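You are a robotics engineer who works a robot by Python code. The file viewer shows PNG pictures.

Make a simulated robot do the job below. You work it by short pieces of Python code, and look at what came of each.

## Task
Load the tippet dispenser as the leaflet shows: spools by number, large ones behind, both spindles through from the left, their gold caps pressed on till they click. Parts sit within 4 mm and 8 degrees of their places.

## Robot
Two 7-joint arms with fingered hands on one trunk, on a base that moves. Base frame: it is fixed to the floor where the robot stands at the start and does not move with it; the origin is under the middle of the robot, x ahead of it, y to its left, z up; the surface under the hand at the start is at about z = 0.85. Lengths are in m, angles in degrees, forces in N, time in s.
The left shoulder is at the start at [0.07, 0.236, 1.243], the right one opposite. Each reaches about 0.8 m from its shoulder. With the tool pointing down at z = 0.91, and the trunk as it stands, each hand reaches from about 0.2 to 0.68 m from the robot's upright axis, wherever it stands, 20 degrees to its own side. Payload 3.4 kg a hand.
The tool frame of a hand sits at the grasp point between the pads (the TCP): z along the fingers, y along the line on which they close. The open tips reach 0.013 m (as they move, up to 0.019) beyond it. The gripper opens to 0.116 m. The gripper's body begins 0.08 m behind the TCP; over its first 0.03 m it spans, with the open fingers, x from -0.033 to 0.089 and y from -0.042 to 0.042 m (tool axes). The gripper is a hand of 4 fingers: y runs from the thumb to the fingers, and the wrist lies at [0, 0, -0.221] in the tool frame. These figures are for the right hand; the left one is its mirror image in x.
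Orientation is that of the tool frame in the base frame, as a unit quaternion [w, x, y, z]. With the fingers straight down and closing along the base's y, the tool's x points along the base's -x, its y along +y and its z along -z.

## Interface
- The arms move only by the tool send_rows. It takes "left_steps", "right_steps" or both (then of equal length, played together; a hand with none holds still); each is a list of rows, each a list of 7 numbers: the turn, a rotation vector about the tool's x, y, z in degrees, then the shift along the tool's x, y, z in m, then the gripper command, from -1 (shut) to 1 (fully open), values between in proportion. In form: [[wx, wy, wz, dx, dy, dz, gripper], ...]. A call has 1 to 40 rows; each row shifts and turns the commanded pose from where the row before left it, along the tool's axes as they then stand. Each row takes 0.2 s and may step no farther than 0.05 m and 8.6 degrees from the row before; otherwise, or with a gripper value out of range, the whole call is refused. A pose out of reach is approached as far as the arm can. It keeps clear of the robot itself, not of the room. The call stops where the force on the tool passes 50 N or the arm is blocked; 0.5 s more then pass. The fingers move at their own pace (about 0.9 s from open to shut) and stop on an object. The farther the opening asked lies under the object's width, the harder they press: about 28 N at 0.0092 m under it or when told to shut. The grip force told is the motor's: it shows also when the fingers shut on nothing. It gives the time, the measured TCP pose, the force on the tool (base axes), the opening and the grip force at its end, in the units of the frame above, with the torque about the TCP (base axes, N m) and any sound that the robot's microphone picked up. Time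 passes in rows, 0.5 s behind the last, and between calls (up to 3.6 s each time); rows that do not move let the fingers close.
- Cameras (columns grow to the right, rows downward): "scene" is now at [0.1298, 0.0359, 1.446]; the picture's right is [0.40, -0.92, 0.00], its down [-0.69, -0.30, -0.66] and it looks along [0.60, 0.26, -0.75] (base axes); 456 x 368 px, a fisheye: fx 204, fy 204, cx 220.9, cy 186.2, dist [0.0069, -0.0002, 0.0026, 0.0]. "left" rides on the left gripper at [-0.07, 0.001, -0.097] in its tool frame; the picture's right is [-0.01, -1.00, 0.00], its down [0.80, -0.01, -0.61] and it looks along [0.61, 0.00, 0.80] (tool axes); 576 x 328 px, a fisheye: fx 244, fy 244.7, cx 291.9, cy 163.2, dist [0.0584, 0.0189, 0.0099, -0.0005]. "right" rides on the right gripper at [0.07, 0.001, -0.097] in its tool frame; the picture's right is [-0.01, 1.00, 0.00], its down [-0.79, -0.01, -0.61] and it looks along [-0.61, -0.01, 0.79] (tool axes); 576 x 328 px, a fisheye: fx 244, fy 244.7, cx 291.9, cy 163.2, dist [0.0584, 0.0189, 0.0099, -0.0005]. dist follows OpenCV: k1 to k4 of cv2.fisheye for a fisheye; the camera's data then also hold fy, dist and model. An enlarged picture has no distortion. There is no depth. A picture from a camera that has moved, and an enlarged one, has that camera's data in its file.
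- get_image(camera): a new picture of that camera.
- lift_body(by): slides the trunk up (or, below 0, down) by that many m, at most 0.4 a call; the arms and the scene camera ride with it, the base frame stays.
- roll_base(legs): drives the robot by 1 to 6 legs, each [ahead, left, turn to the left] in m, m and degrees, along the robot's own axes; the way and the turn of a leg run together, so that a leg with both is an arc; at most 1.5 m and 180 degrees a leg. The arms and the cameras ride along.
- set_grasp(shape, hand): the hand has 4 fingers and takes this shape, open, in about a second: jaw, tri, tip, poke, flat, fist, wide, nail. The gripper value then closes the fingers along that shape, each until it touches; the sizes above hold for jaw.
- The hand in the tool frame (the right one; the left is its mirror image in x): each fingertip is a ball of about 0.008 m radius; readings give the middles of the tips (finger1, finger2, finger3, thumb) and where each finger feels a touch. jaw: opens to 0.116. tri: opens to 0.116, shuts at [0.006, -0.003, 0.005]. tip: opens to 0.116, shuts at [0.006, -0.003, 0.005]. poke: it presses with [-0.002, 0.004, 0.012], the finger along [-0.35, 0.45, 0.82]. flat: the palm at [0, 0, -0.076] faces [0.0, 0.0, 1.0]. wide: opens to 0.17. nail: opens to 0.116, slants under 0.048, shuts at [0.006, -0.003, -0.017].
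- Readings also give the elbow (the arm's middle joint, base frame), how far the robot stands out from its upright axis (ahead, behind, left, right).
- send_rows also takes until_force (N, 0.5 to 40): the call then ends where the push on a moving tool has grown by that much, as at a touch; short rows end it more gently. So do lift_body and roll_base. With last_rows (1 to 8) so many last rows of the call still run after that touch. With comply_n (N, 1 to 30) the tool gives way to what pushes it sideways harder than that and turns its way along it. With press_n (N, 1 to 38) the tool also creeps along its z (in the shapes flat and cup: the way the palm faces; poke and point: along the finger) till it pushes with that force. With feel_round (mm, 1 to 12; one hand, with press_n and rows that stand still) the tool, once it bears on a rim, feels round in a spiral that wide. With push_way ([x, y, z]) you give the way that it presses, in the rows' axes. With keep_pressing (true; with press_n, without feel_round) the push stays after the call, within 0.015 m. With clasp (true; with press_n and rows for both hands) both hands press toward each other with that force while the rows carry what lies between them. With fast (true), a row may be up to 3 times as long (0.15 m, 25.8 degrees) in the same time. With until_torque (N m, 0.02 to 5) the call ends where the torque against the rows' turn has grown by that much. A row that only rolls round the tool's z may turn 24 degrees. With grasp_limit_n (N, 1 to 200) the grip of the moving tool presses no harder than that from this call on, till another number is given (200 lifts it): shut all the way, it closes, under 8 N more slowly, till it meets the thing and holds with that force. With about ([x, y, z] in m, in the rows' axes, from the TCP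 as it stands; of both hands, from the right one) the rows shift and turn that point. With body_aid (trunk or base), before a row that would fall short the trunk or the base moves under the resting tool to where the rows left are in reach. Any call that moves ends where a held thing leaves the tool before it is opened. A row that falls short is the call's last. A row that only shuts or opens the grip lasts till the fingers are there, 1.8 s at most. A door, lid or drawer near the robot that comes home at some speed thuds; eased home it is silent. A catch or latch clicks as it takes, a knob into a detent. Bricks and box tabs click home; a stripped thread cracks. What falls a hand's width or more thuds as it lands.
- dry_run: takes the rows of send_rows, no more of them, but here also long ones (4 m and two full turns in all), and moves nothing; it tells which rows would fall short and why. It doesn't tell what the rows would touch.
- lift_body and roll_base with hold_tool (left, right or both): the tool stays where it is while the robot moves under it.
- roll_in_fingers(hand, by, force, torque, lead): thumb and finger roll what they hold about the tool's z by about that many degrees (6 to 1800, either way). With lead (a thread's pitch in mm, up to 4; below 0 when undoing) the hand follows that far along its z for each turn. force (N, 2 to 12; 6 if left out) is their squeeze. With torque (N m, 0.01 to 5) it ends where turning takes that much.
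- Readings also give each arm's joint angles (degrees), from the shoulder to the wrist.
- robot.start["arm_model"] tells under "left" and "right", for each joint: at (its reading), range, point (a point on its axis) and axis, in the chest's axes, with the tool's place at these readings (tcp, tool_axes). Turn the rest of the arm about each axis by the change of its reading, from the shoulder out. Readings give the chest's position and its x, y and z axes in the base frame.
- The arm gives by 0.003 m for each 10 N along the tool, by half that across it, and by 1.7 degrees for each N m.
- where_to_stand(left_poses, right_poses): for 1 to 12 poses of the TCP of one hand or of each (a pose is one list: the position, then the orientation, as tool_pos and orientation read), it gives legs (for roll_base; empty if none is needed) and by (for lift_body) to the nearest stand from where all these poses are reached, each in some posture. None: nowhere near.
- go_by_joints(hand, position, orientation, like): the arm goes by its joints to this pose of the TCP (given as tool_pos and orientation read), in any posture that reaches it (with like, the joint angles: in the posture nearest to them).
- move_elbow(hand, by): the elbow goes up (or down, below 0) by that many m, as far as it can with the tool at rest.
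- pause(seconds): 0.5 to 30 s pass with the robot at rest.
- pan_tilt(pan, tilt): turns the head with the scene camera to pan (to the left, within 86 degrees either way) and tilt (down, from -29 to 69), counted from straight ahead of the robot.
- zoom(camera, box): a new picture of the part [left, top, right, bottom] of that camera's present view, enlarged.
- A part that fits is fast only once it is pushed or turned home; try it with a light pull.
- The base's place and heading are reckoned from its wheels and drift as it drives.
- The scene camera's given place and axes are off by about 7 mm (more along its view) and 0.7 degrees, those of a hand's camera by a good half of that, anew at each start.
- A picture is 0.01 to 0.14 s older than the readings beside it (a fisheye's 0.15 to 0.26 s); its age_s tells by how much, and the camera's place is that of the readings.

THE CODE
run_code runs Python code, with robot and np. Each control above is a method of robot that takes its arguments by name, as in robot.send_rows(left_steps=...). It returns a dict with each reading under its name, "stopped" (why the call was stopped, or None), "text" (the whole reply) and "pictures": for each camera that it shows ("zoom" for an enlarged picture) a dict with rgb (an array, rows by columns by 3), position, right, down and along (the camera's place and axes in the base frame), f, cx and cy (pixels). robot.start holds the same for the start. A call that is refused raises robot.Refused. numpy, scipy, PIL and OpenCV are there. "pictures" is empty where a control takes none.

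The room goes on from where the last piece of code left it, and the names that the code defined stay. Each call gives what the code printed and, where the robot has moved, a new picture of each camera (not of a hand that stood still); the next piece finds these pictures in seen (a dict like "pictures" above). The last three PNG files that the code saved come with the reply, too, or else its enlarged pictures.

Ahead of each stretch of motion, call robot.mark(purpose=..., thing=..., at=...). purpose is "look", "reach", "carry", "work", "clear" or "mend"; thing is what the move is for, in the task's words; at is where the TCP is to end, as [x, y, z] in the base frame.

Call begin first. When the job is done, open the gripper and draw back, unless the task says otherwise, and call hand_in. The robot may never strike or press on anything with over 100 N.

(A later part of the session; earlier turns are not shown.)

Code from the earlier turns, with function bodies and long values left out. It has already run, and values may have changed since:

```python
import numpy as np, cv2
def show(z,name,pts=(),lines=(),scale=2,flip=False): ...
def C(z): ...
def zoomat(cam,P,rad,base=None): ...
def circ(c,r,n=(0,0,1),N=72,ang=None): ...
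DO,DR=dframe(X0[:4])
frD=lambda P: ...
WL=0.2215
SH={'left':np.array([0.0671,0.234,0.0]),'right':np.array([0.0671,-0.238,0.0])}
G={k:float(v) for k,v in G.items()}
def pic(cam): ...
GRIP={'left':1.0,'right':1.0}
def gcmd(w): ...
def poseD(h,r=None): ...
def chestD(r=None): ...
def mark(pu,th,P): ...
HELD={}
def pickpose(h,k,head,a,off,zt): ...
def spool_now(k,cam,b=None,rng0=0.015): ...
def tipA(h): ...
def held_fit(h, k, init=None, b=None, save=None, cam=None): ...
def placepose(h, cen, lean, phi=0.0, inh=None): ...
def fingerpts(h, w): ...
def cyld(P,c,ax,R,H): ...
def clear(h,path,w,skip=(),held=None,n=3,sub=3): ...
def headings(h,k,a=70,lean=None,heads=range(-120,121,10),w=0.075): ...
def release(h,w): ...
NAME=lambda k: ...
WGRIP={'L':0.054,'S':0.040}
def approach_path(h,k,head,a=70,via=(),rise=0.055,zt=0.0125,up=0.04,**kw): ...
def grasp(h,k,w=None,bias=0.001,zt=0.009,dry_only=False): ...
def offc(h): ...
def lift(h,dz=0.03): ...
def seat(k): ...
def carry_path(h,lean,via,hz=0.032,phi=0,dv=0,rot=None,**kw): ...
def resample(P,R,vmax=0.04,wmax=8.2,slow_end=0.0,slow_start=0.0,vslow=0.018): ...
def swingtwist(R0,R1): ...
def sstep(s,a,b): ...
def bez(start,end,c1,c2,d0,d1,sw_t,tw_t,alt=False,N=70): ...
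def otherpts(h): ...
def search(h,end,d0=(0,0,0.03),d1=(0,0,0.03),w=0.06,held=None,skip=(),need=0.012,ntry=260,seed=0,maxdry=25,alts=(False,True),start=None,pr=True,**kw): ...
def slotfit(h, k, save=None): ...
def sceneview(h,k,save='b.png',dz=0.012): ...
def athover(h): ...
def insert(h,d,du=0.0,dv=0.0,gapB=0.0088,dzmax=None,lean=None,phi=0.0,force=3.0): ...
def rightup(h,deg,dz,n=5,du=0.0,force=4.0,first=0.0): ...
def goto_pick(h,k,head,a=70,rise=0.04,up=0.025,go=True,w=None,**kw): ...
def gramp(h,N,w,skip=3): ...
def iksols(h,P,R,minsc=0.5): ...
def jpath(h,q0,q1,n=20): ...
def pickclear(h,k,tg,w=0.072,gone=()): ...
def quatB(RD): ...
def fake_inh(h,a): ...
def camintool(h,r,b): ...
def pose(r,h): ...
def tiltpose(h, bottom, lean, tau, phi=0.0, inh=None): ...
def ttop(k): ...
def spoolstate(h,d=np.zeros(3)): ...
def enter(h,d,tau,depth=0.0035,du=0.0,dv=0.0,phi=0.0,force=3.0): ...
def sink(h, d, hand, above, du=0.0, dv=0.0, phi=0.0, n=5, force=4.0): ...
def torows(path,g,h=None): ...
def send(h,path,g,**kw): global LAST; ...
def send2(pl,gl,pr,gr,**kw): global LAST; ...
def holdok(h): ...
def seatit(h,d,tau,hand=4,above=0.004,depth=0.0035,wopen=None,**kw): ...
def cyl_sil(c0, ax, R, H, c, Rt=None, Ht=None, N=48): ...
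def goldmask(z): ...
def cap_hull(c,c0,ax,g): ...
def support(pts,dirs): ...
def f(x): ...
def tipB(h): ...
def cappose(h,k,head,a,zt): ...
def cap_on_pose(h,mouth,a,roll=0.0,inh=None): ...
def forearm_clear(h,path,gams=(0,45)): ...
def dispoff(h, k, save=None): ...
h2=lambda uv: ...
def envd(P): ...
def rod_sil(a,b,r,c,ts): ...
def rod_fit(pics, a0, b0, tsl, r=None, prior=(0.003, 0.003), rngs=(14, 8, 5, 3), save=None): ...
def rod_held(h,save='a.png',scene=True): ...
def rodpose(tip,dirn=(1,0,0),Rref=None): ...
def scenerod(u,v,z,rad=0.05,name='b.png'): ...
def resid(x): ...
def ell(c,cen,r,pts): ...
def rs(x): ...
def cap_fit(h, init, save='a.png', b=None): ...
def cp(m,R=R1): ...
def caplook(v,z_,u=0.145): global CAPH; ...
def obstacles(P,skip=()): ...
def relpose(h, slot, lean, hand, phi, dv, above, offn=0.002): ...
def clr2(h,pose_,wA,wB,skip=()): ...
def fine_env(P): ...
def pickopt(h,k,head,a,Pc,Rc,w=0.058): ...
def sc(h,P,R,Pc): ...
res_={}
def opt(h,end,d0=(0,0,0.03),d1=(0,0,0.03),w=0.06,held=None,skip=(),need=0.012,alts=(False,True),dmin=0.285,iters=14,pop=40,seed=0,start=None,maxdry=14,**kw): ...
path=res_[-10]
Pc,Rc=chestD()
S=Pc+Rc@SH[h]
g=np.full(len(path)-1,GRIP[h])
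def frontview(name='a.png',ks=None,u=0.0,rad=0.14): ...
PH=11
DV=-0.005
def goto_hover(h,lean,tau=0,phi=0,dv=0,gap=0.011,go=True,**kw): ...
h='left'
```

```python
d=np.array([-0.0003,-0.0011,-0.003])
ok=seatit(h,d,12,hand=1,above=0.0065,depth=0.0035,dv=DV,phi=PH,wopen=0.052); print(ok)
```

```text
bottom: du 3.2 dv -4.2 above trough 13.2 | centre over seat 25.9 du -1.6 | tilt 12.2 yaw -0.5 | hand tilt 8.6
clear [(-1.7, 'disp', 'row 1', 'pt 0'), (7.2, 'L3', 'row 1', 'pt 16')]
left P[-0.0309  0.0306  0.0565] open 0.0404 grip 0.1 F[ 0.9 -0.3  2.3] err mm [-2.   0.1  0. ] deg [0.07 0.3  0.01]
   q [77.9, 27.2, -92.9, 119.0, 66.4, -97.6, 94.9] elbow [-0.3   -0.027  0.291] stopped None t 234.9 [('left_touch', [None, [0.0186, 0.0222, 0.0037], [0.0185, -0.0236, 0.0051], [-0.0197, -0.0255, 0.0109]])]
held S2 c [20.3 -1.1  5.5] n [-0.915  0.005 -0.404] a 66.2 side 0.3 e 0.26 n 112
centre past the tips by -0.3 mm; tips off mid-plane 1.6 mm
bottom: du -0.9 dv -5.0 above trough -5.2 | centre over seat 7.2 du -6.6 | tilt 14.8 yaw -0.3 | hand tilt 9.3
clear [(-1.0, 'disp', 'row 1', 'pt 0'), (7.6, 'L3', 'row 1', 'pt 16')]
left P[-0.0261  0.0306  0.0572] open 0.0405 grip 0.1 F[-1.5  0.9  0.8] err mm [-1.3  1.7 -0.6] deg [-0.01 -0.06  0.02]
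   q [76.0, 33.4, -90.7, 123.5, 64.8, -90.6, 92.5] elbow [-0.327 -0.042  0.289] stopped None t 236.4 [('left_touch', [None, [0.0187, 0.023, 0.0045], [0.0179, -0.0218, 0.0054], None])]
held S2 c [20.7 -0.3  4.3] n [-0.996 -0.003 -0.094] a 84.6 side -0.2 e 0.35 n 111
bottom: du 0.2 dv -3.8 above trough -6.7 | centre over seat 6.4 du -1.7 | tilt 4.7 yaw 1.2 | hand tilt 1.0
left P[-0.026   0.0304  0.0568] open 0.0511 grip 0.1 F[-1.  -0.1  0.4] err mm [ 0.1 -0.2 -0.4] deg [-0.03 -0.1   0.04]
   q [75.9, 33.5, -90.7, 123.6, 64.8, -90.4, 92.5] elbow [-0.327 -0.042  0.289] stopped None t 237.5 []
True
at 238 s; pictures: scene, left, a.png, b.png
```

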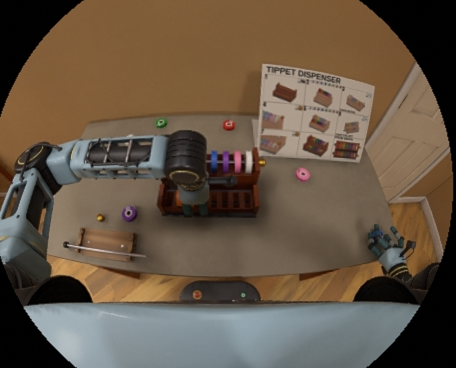

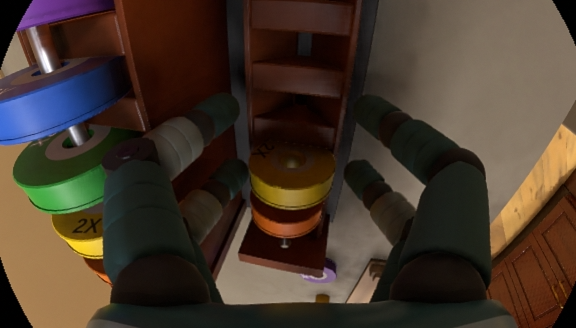

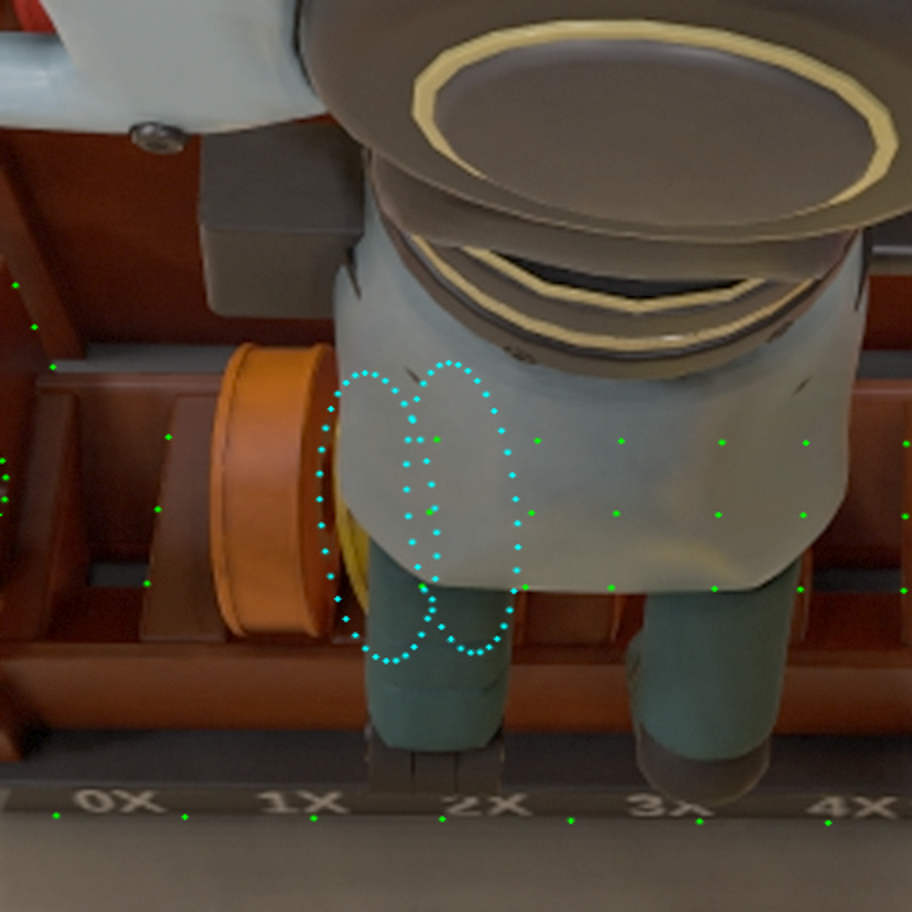

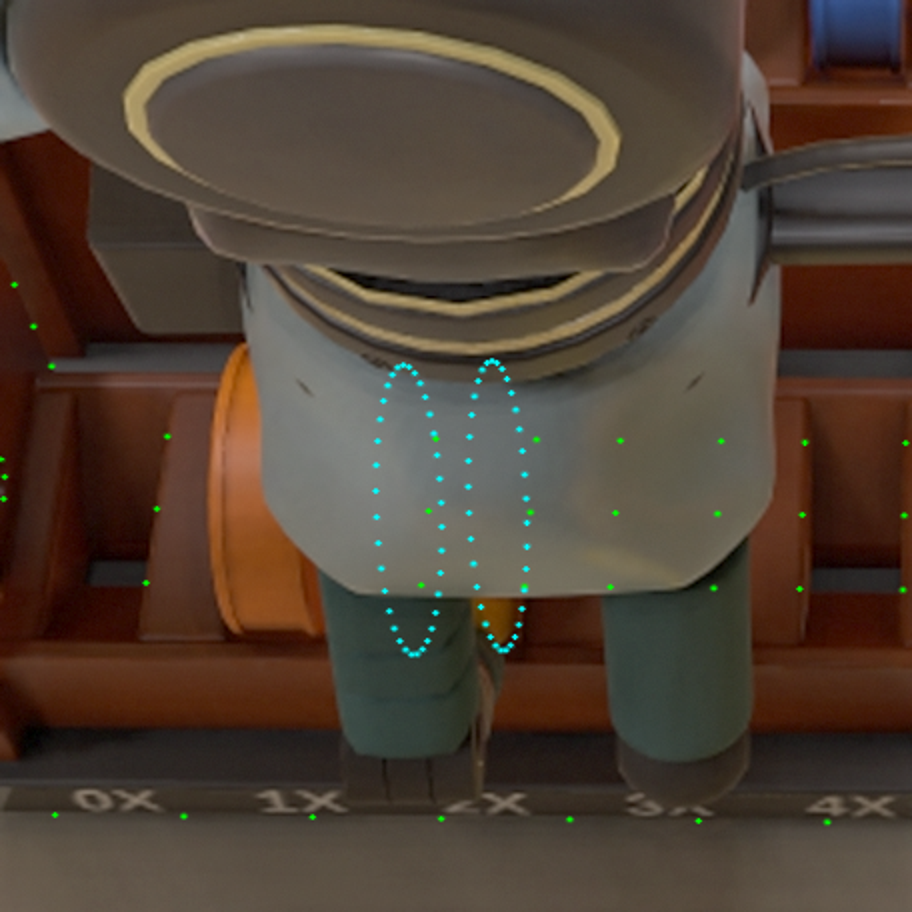

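```python
headings('left','S3',68,heads=range(-40,1,10),w=0.058)
def goto_pick(h,k,head,a=68,d0=(0,-0.006,0.04),go=True,**kw):
    tg=pickpose(h,k,head,a,0,0.0135)
    path=opt(h,tg,d0=d0,d1=(0,0,0.025),w=0.056,vmax=0.045,wmax=8.3,slow_end=0.025,slow_start=0.02,**kw)
    if path and go: run_pick(h,k,path)
    return path
def run_pick(h,k,path):
    mark('reach',NAME(k),path[-1][0]); g=np.full(len(path)-1,GRIP[h]); g[5:]=gcmd(0.058); send(h,path,g)
    grasp(h,k,dry_only=True,bias=-0.0005,zt=0.009)
path=goto_pick('left','S3',-25,go=False)
```

```text
-40 reach 0.7 1.0 clear 13 S7 rot 78 [ 49.  14.  -2.  30.  82. -51.   4.]
-30 reach 1.0 1.0 clear 24 S7 rot 83 [ 37.  11.   1.  49.  68. -42.  22.]
-20 reach 1.0 1.0 clear 29 S7 rot 89 [ 32.   8.   2.  59.  51. -34.  39.]
-10 reach 1.0 1.0 clear 38 S7 rot 95 [ 29.   4.   1.  65.  29. -28.  61.]
0 reach 0.5 0.9 clear 19 disp rot 102 [ 28.   5.  -6.  67.  -1. -26.  99.]
path ok: 16 rows, 0.54 m (direct 0.40), alt False, 0 dry fails, forearm 0.054 [(2.4, 'S2', 'row 1', 'pt 30'), (3.8, 'disp', 'row 1', 'pt 13'), (5.4, 'S3', 'row 16', 'pt 20')]
at 238 s; pictures: scene
```

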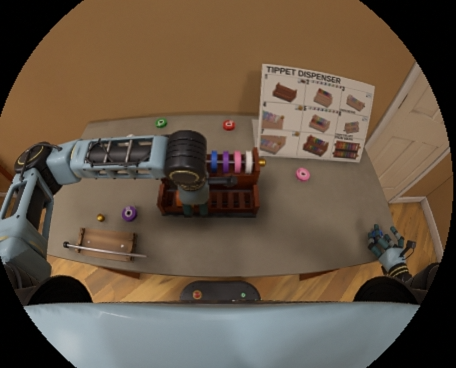

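```python
h='left'; run_pick(h,'S3',path)
frontview(ks=['S1','S2'],u=-0.05,rad=0.07)
```

```text
left P[-0.2007  0.3832  0.0325] open 0.0570 grip 0.1 F[-0.4  0.4 -0.2] err mm [ 0.1 -2.6 -0.2] deg [-0.22 -0.   -0.12]
   q [76.7, 38.4, -115.0, 58.8, 75.8, 12.4, 110.5] elbow [-0.348 -0.055  0.279] stopped None t 241.5 []
seen [-0.2023  0.3829  0.0138] map [-0.2022  0.3829  0.014 ] dz -1.3 e 0.50 n 132
shift mm [-0.4  2.3 -4.4]
at 241 s; pictures: scene, left, a.png
```

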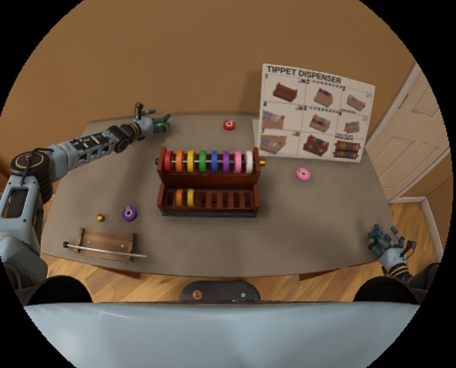

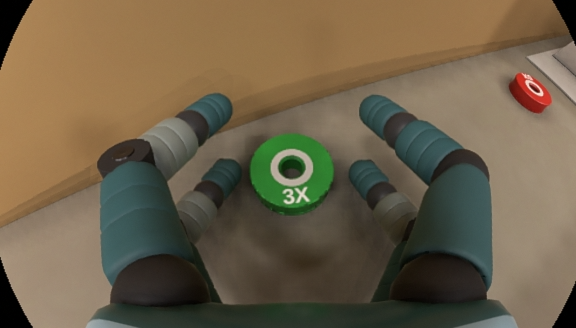

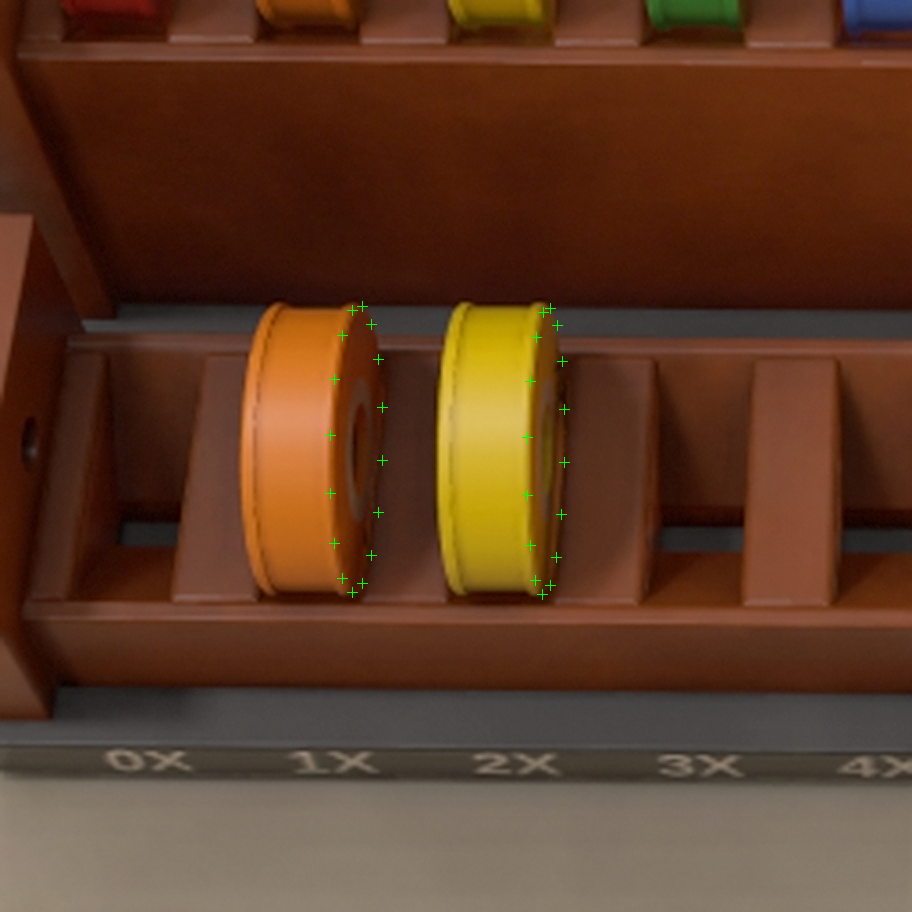

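```python
h='left'; ok=grasp(h,'S3',bias=-0.0005,zt=0.0088)
if holdok(h):
    lift(h,0.03)
    if holdok(h): d=goto_hover(h,1,tau=13,phi=PH,dv=DV)
```

```text
seen [-0.2023  0.3829  0.0138] map [-0.2022  0.3829  0.014 ] dz -1.3 e 0.50 n 133
shift mm [-0.4  2.3 -4.6]
left P[-0.2021  0.3855  0.0292] open 0.0370 grip 0.0 F[ 0.3 -0.2  0.5] err mm [-1.  -0.   1.2] deg [-0.01  0.09  0.05]
   q [76.7, 36.9, -116.7, 56.5, 74.6, 13.6, 113.3] elbow [-0.343 -0.048  0.279] stopped None t 243.2 [('left_touch', [None, [0.0187, 0.0231, 0.0052], [0.0184, -0.0228, 0.0074], None])]
held S3 c [20.1 -0.9  4.6] n [-0.932 -0.004 -0.362] a 68.8 side -0.2 e 0.30 n 120
touch ok True [[-0.0186, 0.0221, 0.0042], [0.0196, 0.0282, 0.005], [0.0197, -0.0298, 0.0049], [-0.0194, -0.0257, 0.005]]
centre past the tips by -0.5 mm; tips off mid-plane 0.3 mm
left P[-0.1997  0.3864  0.0593] open 0.0395 grip 0.1 F[-0.8 -0.4  0. ] err mm [2.4 0.9 0.1] deg [-0.05  0.02 -0.01]
   q [79.3, 40.8, -113.4, 62.8, 75.6, 8.9, 109.8] elbow [-0.361 -0.054  0.294] stopped None t 244.1 [('left_touch', [None, [0.0183, 0.0226, 0.0045], [0.0181, -0.0225, 0.0051], None])]
held S3 c [20.3 -0.4  5.9] n [-0.937  0.005 -0.35 ] a 69.5 side 0.3 e 0.26 n 129
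centre past the tips by 0.5 mm; tips off mid-plane 1.2 mm
path ok: 16 rows, 0.52 m (direct 0.41), alt False, 0 dry fails, forearm 0.061 [(8.8, 'disp', 'row 16', 'pt 12'), (11.2, 'L4', 'row 16', 'pt 14'), (11.3, 'S2', 'row 16', 'pt 59')]
left P[-0.0001  0.0302  0.0762] open 0.0390 grip 0.1 F[ 0.4 -0.3  0. ] err mm [-0.9 -0.5 -0.5] deg [ 0.2  -0.04  0.02]
   q [82.4, 22.1, -92.2, 116.4, 71.5, -97.1, 96.8] elbow [-0.277 -0.015  0.309] stopped None t 247.8 [('left_touch', [None, [0.0189, 0.0216, 0.0036], [0.0181, -0.0234, 0.0052], None])]
held S3 c [20.7 -1.1  6.6] n [-0.931  0.002 -0.365] a 68.6 side 0.1 e 0.32 n 114
centre past the tips by 1.1 mm; tips off mid-plane 2.2 mm
spool-seat mm [-6.5 -6.2 22.3] n [ 0.971 -0.007  0.241]
slot offset by hand cam mm [-1.5 -0.  -3.8] rot deg [0.13 0.16 0.1 ] e 0.46 n 19
offset mm [-1.4 -2.5 -3.6] e 0.32 n 52
(array([-0.0014, -0.0025, -0.0036]), 52, 0.32089936706291805)
bottom: du -1.1 dv -6.2 above trough 9.8 | centre over seat 22.3 du -6.5 | tilt 13.9 yaw -0.4 | hand tilt 7.6
at 248 s; pictures: scene, left, a.png, b.png
```

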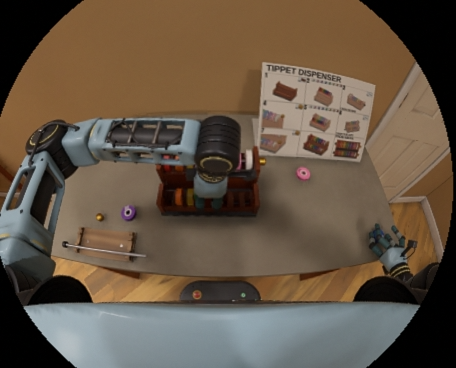

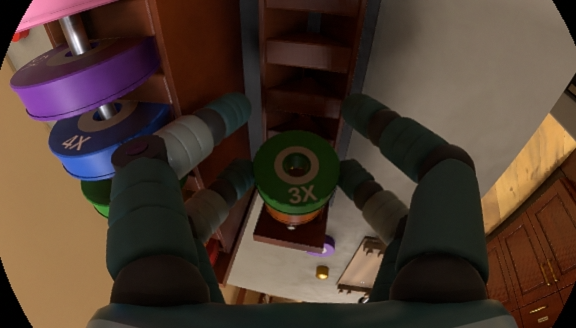

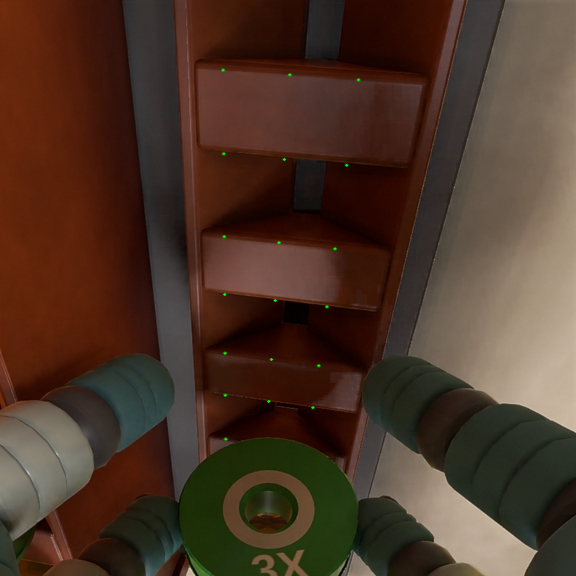

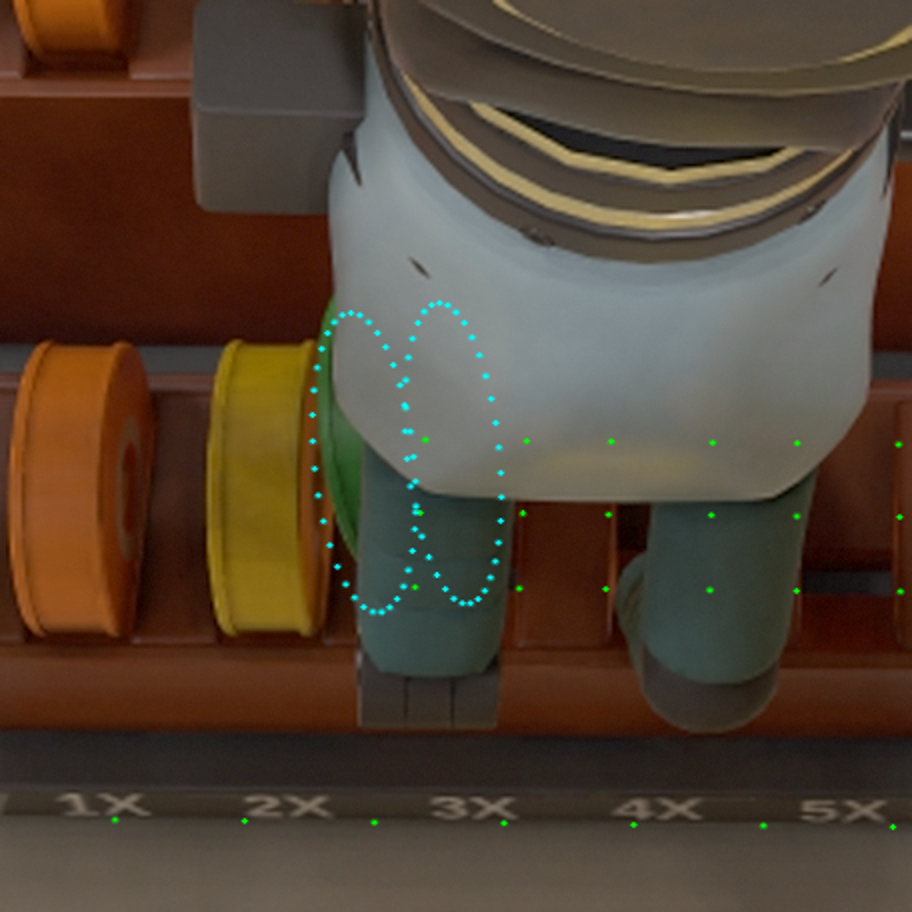

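```python
d=np.array([-0.0014,-0.0018,-0.0033])
ok=seatit(h,d,13.5,hand=0,above=0.007,depth=0.0025,dv=DV,phi=PH,wopen=0.052); print(ok)
```

```text
bottom: du 0.3 dv -4.4 above trough 13.1 | centre over seat 25.6 du -5.1 | tilt 13.9 yaw -0.4 | hand tilt 7.6
clear [(0.8, 'disp', 'row 1', 'pt 0'), (8.3, 'L4', 'row 1', 'pt 16')]
left P[0.0005 0.0313 0.0578] open 0.0390 grip 0.1 F[ 0.2  0.6 -0.6] err mm [ 0.2  1.5 -1. ] deg [ 0.15 -0.47  0.04]
   q [80.7, 21.9, -93.9, 115.7, 69.3, -95.7, 97.4] elbow [-0.277 -0.015  0.3  ] stopped None t 249.3 [('left_touch', [None, [0.0192, 0.022, 0.0039], [0.018, -0.023, 0.0051], None])]
held S3 c [20.5 -1.2  6.5] n [-0.916  0.004 -0.402] a 66.3 side 0.2 e 0.20 n 110
centre past the tips by 1.1 mm; tips off mid-plane 2.0 mm
bottom: du 2.1 dv -3.5 above trough -5.0 | centre over seat 7.3 du -4.2 | tilt 16.2 yaw -0.3 | hand tilt 7.7
clear [(0.2, 'disp', 'row 1', 'pt 0'), (7.6, 'L4', 'row 1', 'pt 16')]
left P[0.0051 0.0278 0.06  ] open 0.0382 grip 0.1 F[0.4 0.6 0.2] err mm [ 0.5 -0.7  0.6] deg [-0.45  0.29  0.14]
   q [79.8, 27.1, -92.8, 120.0, 67.9, -89.1, 96.2] elbow [-0.301 -0.024  0.298] stopped None t 251.1 [('left_touch', [None, [0.0192, 0.0232, 0.0045], [0.0189, -0.0206, 0.0045], None])]
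held S3 c [21.6  0.2  5.3] n [-0.998 -0.008 -0.066] a 86.2 side -0.4 e 0.26 n 103
bottom: du 1.3 dv -5.4 above trough -4.8 | centre over seat 8.3 du -0.2 | tilt 3.8 yaw 1.5 | hand tilt 0.3
left P[0.0048 0.0276 0.0598] open 0.0514 grip 0.0 F[ 0.9 -0.1  0.3] err mm [-0.3 -0.2 -0.2] deg [-0.02 -0.01  0.02]
   q [79.7, 27.2, -92.8, 120.1, 67.9, -89.1, 96.2] elbow [-0.301 -0.024  0.298] stopped None t 253.0 []
True
at 253 s; pictures: scene, left, a.png, b.png
```

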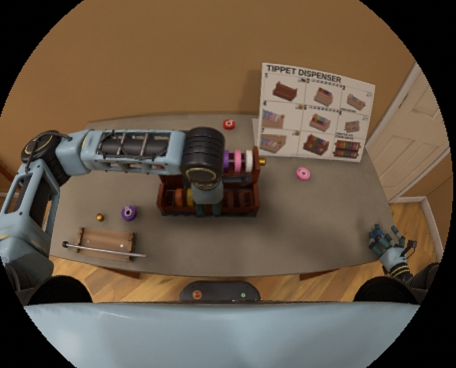

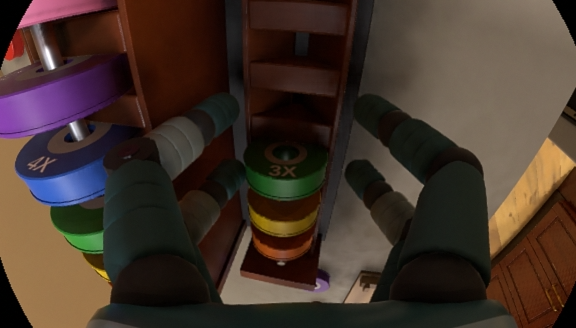

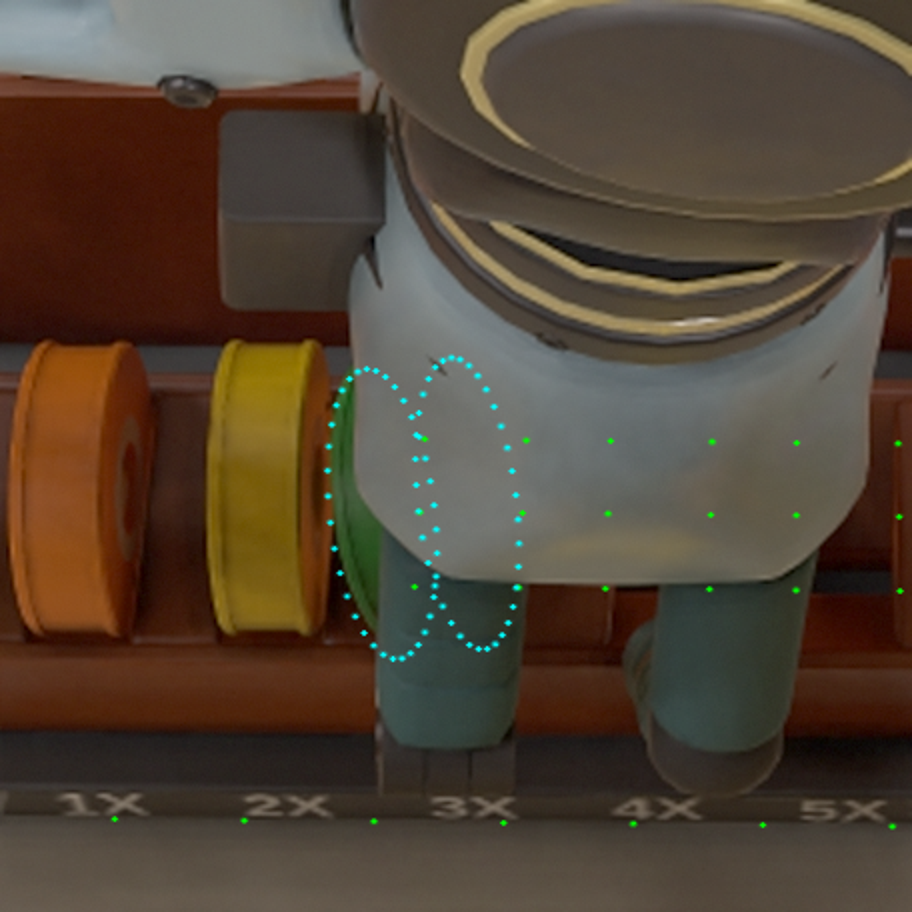

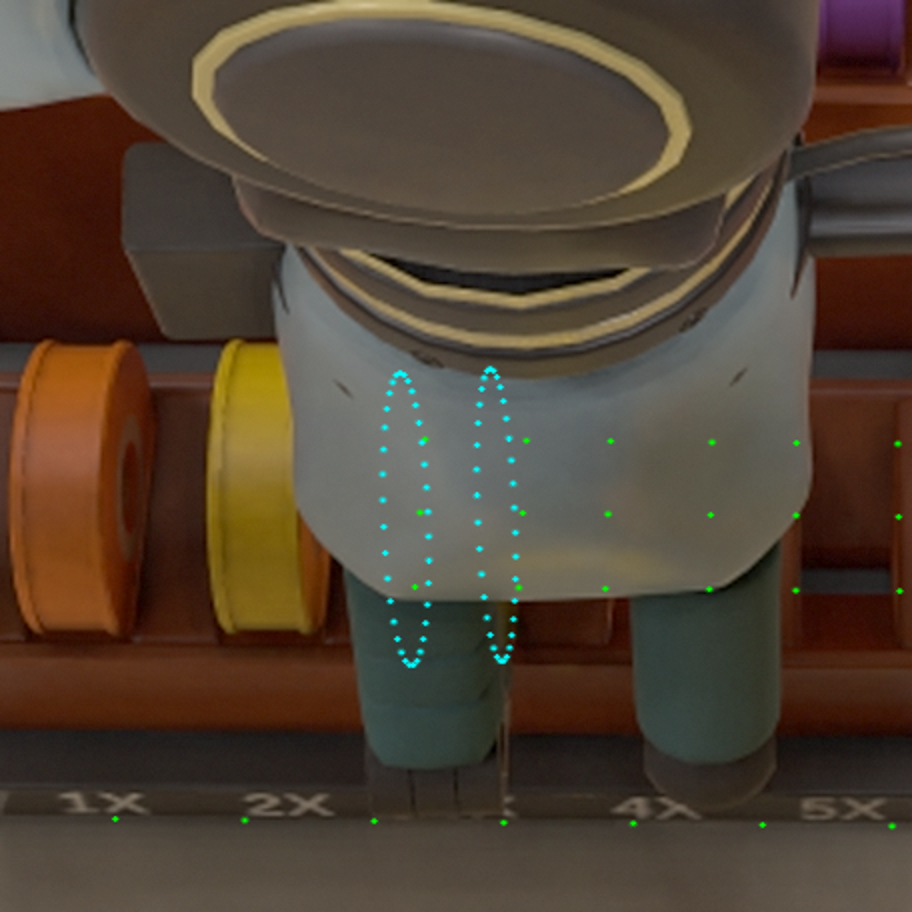

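```python
headings('left','S5',68,heads=range(-130,-69,10),w=0.058)
path=goto_pick('left','S5',-108,go=False)
```

```text
-130 reach 1.0 0.9 clear 9 capL rot 83 [  84.   54. -128.   70.  -22.   95.  131.]
-120 reach 1.0 1.0 clear 8 capL rot 78 [ 56.  65. -86.  75. -36.  94. 145.]
-110 reach 1.0 1.0 clear 7 capL rot 74 [ 19.  64. -38.  82. 133. -93. -23.]
-100 reach 1.0 1.0 clear 7 rest rot 71 [ -4.  53.  -5.  88. 120. -95. -12.]
-90 reach 0.8 1.0 clear -1 capL rot 69 [-13.  38.  15.  95. 107. -98.  -3.]
-80 reach 0.4 1.0 clear -5 capL rot 68 [ -12.   18.   31.  102.   91. -107.    3.]
path ok: 14 rows, 0.35 m (direct 0.24), alt False, 0 dry fails, forearm 0.052 [(1.0, 'S3', 'row 1', 'pt 30'), (5.4, 'S5', 'row 14', 'pt 20'), (5.8, 'table', 'row 14', 'pt 20')]
at 253 s; pictures: scene
```

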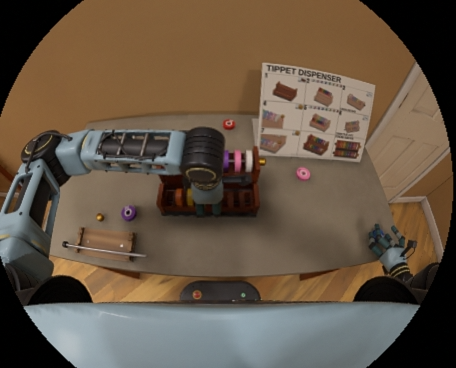

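```python
for hd_,a in ((-108,68),(-115,67),(-120,66),(-125,66)): print(hd_,a,pickclear('left','S5',pickpose('left','S5',hd_,a,0,0.0095),0.058))
path=goto_pick('left','S5',-115,a=66.5,go=True)
frontview(ks=['S1','S2','S3'],u=-0.04,rad=0.07)
```

```text
-108 68 (7, 'capL')
-115 67 (8, 'capL')
-120 66 (9, 'capL')
-125 66 (10, 'capL')
path ok: 14 rows, 0.33 m (direct 0.24), alt False, 0 dry fails, forearm 0.052 [(1.0, 'S3', 'row 1', 'pt 30'), (5.4, 'S5', 'row 14', 'pt 20'), (5.8, 'table', 'row 14', 'pt 20')]
left P[-0.2326  0.0014  0.0337] open 0.0573 grip 0.1 F[-0.1  0.  -0.2] err mm [-1.8  2.7  1.1] deg [ 0.29 -0.01 -0.18]
   q [49.6, 68.4, -78.4, 79.3, 143.0, -89.7, -31.4] elbow [-0.446 -0.178  0.27 ] stopped None t 257.1 []
seen [-0.2333 -0.0022  0.0138] map [-0.2342  0.0003  0.014 ] dz 1.0 e 0.26 n 126
shift mm [ 2.2 -5.1 -5.6]
at 257 s; pictures: scene, left, a.png
```

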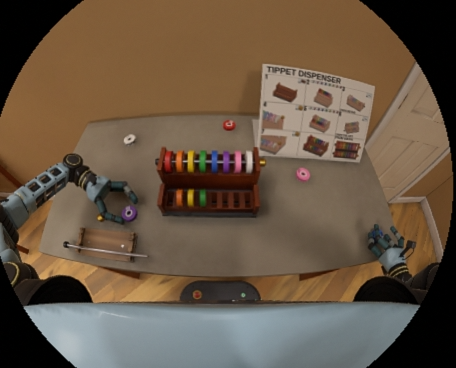

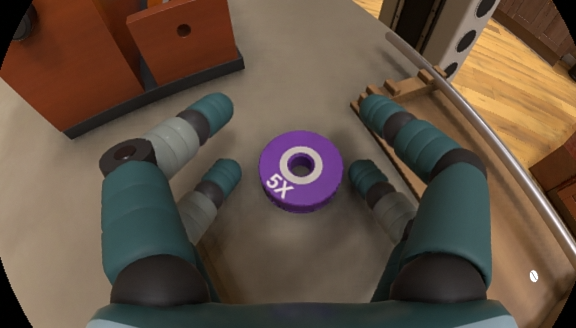

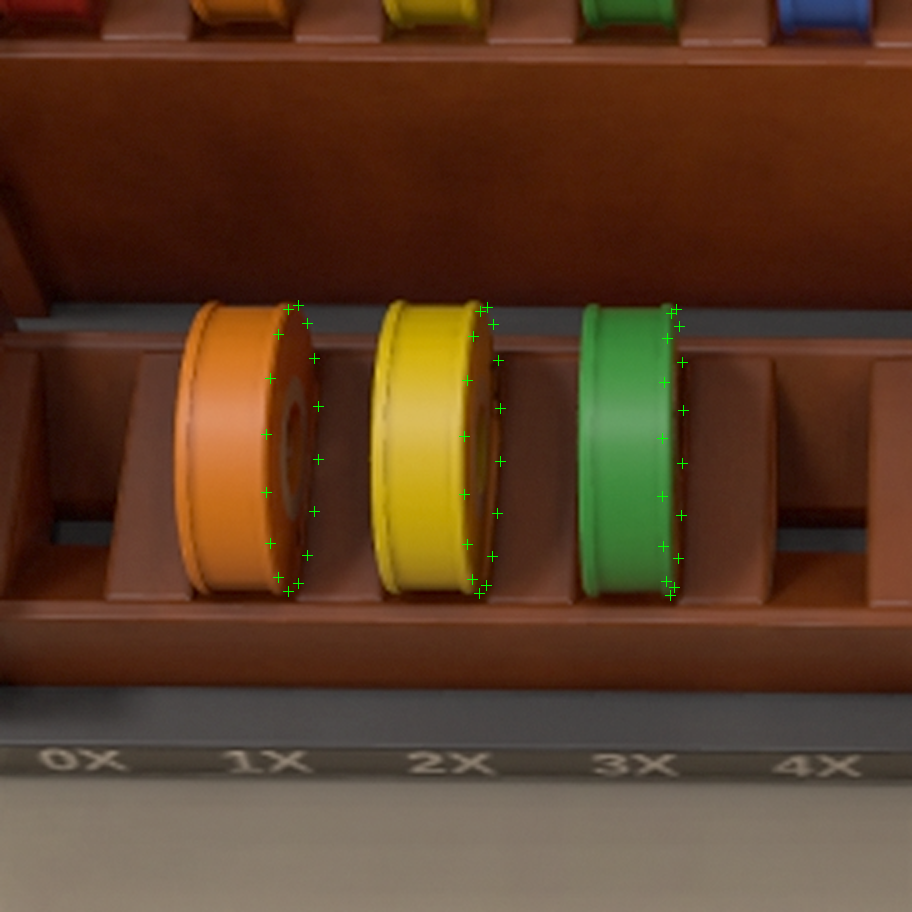

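```python
h='right'; mark('reach',NAME('S4'),poseD(h)[0]+[0,0,-0.005]); ok=grasp(h,'S4',bias=-0.0005,zt=0.009)
if holdok(h):
    lift(h,0.025)
    if holdok(h): d=goto_hover(h,1,tau=13,phi=PH,dv=DV)
```

```text
seen [ 0.5369 -0.0834  0.0138] map [ 0.5364 -0.0839  0.014 ] dz -0.3 e 0.30 n 124
shift mm [ 0.3 -1.4 -5.4]
right P[ 0.538  -0.0818  0.029 ] open 0.0399 grip 0.1 F[ 0.1  1.  -0.3] err mm [ 0.7 -1.1  0.8] deg [-0.05  0.05 -0.01]
   q [71.0, 130.6, -138.5, 122.9, -99.5, -37.5, -103.9] elbow [ 0.49  -0.436  0.379] stopped None t 258.8 [('right_touch', [None, [-0.0172, 0.0234, 0.0052], [-0.0192, -0.0232, 0.0037], None])]
held S4 c [-21.1   0.9   5. ] n [ 0.929  0.006 -0.371] a 68.2 side 0.4 e 0.32 n 123
touch ok True [[0.0192, 0.0267, 0.0056], [-0.019, 0.0303, 0.0046], [-0.0194, -0.0292, 0.0044], [0.0193, -0.0263, 0.0051]]
centre past the tips by -0.3 mm; tips off mid-plane 1.9 mm
right P[ 0.5372 -0.0813  0.0535] open 0.0398 grip 0.1 F[ 0.  -0.8 -1.1] err mm [-0.7  0.5 -0.5] deg [-0.03  0.1   0.03]
   q [60.5, 130.5, -130.6, 126.9, -95.8, -40.4, -103.5] elbow [ 0.494 -0.423  0.409] stopped None t 259.8 [('right_touch', [None, [-0.0175, 0.0214, 0.0048], [-0.0192, -0.0233, 0.0042], None])]
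held S4 c [-20.8   0.6   4.8] n [ 0.935 -0.001 -0.354] a 69.3 side -0.0 e 0.26 n 121
centre past the tips by -0.3 mm; tips off mid-plane 1.8 mm
path ok: 21 rows, 0.69 m (direct 0.52), alt False, 1 dry fails, forearm 0.109 [(8.0, 'disp', 'row 21', 'pt 22'), (10.2, 'L5', 'row 21', 'pt 24'), (11.3, 'S3', 'row 21', 'pt 59')]
right P[0.0315 0.0331 0.0753] open 0.0392 grip 0.1 F[0.4 0.4 0.8] err mm [ 0.4  1.8 -0.2] deg [0.29 0.17 0.17]
   q [103.5, 22.6, -111.0, 120.0, -99.2, 63.4, 96.4] elbow [ 0.35  -0.017  0.39 ] stopped None t 266.4 [('right_touch', [None, [-0.018, 0.0212, 0.0046], [-0.0186, -0.0224, 0.0042], None])]
held S4 c [-21.    0.7   5.4] n [ 0.927  0.004 -0.376] a 67.9 side 0.2 e 0.26 n 121
centre past the tips by -0.3 mm; tips off mid-plane 2.2 mm
spool-seat mm [-5.  -3.3 22.9] n [ 0.97  -0.007  0.244]
slot offset by hand cam mm [-1.   0.2 -1.1] rot deg [0.06 0.12 0.88] e 0.60 n 19
offset mm [-0.1  0.3  0.4] e 0.26 n 59
(array([-0.0001,  0.0003,  0.0004]), 59, np.float64(0.26477542784156494))
bottom: du 0.5 dv -3.3 above trough 10.4 | centre over seat 22.9 du -5.0 | tilt 14.1 yaw -0.4 | hand tilt 8.2
at 267 s; pictures: scene, right, a.png, b.png
```

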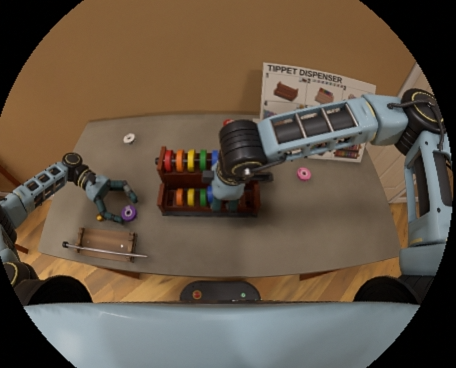

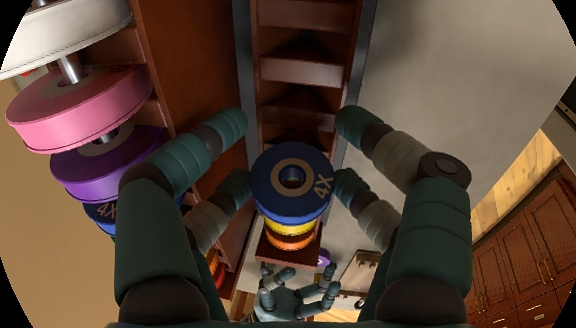

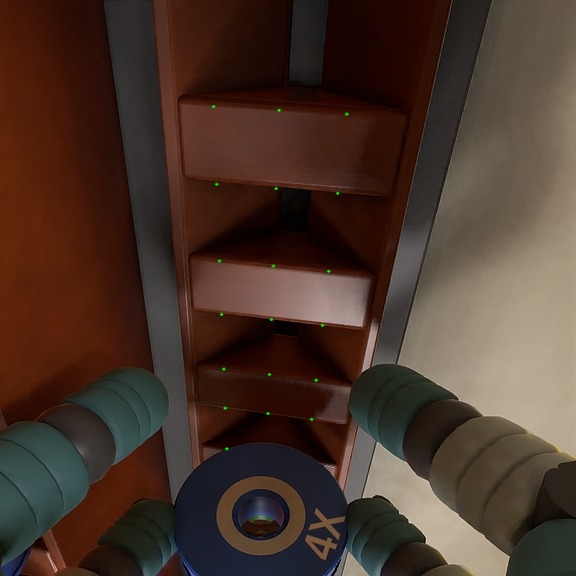

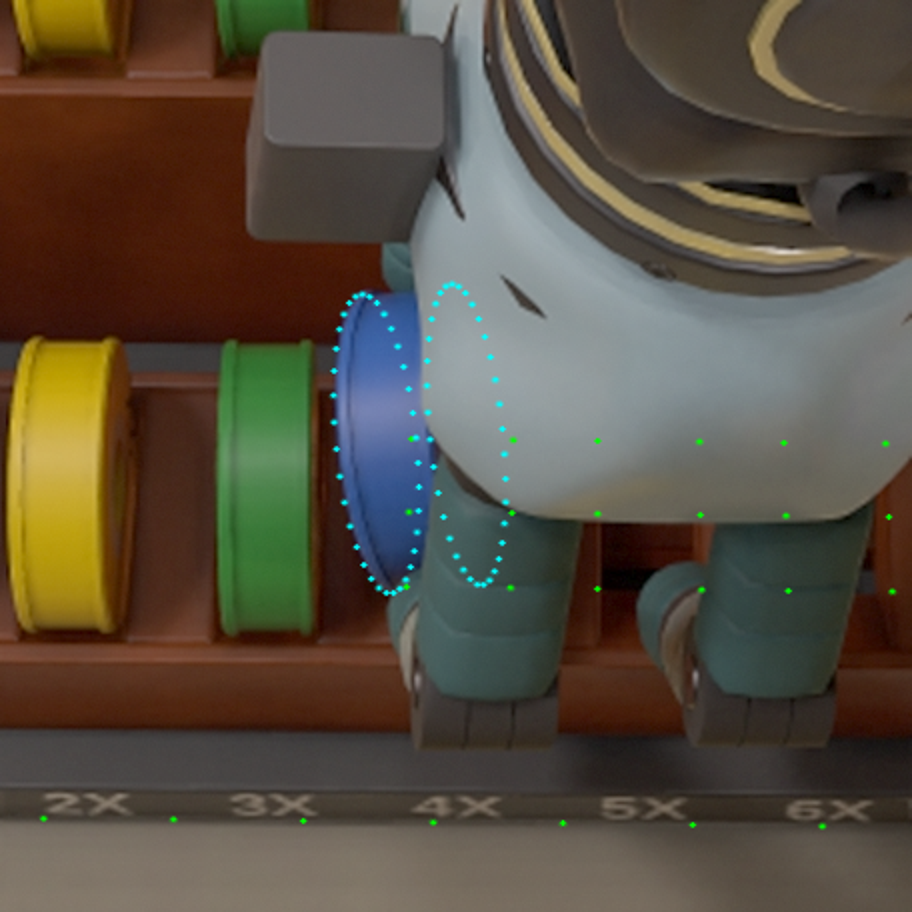

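```python
d=np.array([-0.0004,0.0002,0.0])
ok=seatit(h,d,14,hand=0,above=0.0065,depth=0.003,dv=DV,phi=PH,wopen=0.052); print(ok)
if ok:
    headings('right','S6',68,heads=range(-40,101,20),w=0.058)
```

```text
bottom: du 0.9 dv -3.5 above trough 10.4 | centre over seat 22.9 du -4.6 | tilt 14.1 yaw -0.4 | hand tilt 8.2
clear [(0.9, 'disp', 'row 1', 'pt 30'), (6.6, 'L5', 'row 1', 'pt 26')]
right P[0.0309 0.0302 0.0604] open 0.0396 grip 0.0 F[-0.5  0.9 -0.6] err mm [-0.4 -1.5  0.2] deg [-0.29 -0.14 -0.43]
   q [101.8, 22.0, -112.2, 119.2, -101.0, 62.5, 96.8] elbow [ 0.35  -0.014  0.384] stopped None t 268.0 [('right_touch', [None, [-0.0183, 0.0215, 0.0044], [-0.0191, -0.023, 0.0047], None])]
held S4 c [-21.    0.4   5.5] n [ 0.926  0.001 -0.379] a 67.8 side 0.1 e 0.27 n 115
centre past the tips by 0.3 mm; tips off mid-plane 2.5 mm
bottom: du 0.3 dv -6.1 above trough -4.5 | centre over seat 8.0 du -5.3 | tilt 14.3 yaw -0.2 | hand tilt 8.1
clear [(2.6, 'disp', 'row 1', 'pt 30'), (8.3, 'L5', 'row 1', 'pt 26')]
right P[0.0365 0.0299 0.061 ] open 0.0398 grip 0.1 F[-0.8  0.5  0.2] err mm [ 0.6 -0.6  0.1] deg [0.24 0.07 0.19]
   q [103.4, 15.7, -113.0, 115.7, -97.7, 68.8, 98.4] elbow [ 0.319 -0.009  0.396] stopped None t 269.5 [('right_touch', [None, [-0.0188, 0.0225, 0.0054], [-0.0192, -0.0229, 0.004], None])]
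held S4 c [-21.4   0.4   4. ] n [ 0.998  0.007 -0.055] a 86.9 side 0.4 e 0.25 n 109
bottom: du 1.9 dv -6.1 above trough -6.1 | centre over seat 7.0 du 0.6 | tilt 3.4 yaw 1.7 | hand tilt 0.1
right P[0.0373 0.0305 0.0601] open 0.0501 grip 0.1 F[ 0.2 -0.1  0.3] err mm [ 0.9  0.7 -0.9] deg [-0.08 -0.05 -0.1 ]
   q [103.3, 15.8, -113.0, 115.7, -97.6, 68.8, 98.5] elbow [ 0.321 -0.01   0.396] stopped None t 270.5 []
True
-20 reach 1.0 0.6 clear 45 leaf rot 88 [  75.   53. -123.  122.  -11.  -89. -147.]
0 reach 1.0 0.5 clear 56 leaf rot 101 [-24.   1.   5. 125.   9. -33.  84.]
20 reach 1.0 0.8 clear 45 leaf rot 116 [  79.   79. -127.  120.  -52.  -33. -141.]
40 reach 1.0 1.0 clear 36 leaf rot 131 [  71.   81. -114.  108. -125.  -18.  -77.]
60 reach 1.0 1.0 clear 28 leaf rot 147 [  1.  18.  20.  92.  83. -83.  13.]
80 reach 1.0 1.0 clear 22 leaf rot 164 [ 33.  60. -50.  71. 143. -69. -14.]
100 reach 0.4 1.0 clear 7 leaf rot 180 [ 62.  47. -89.  43. 155. -92. -30.]
at 271 s; pictures: scene, right, a.png, b.png
```

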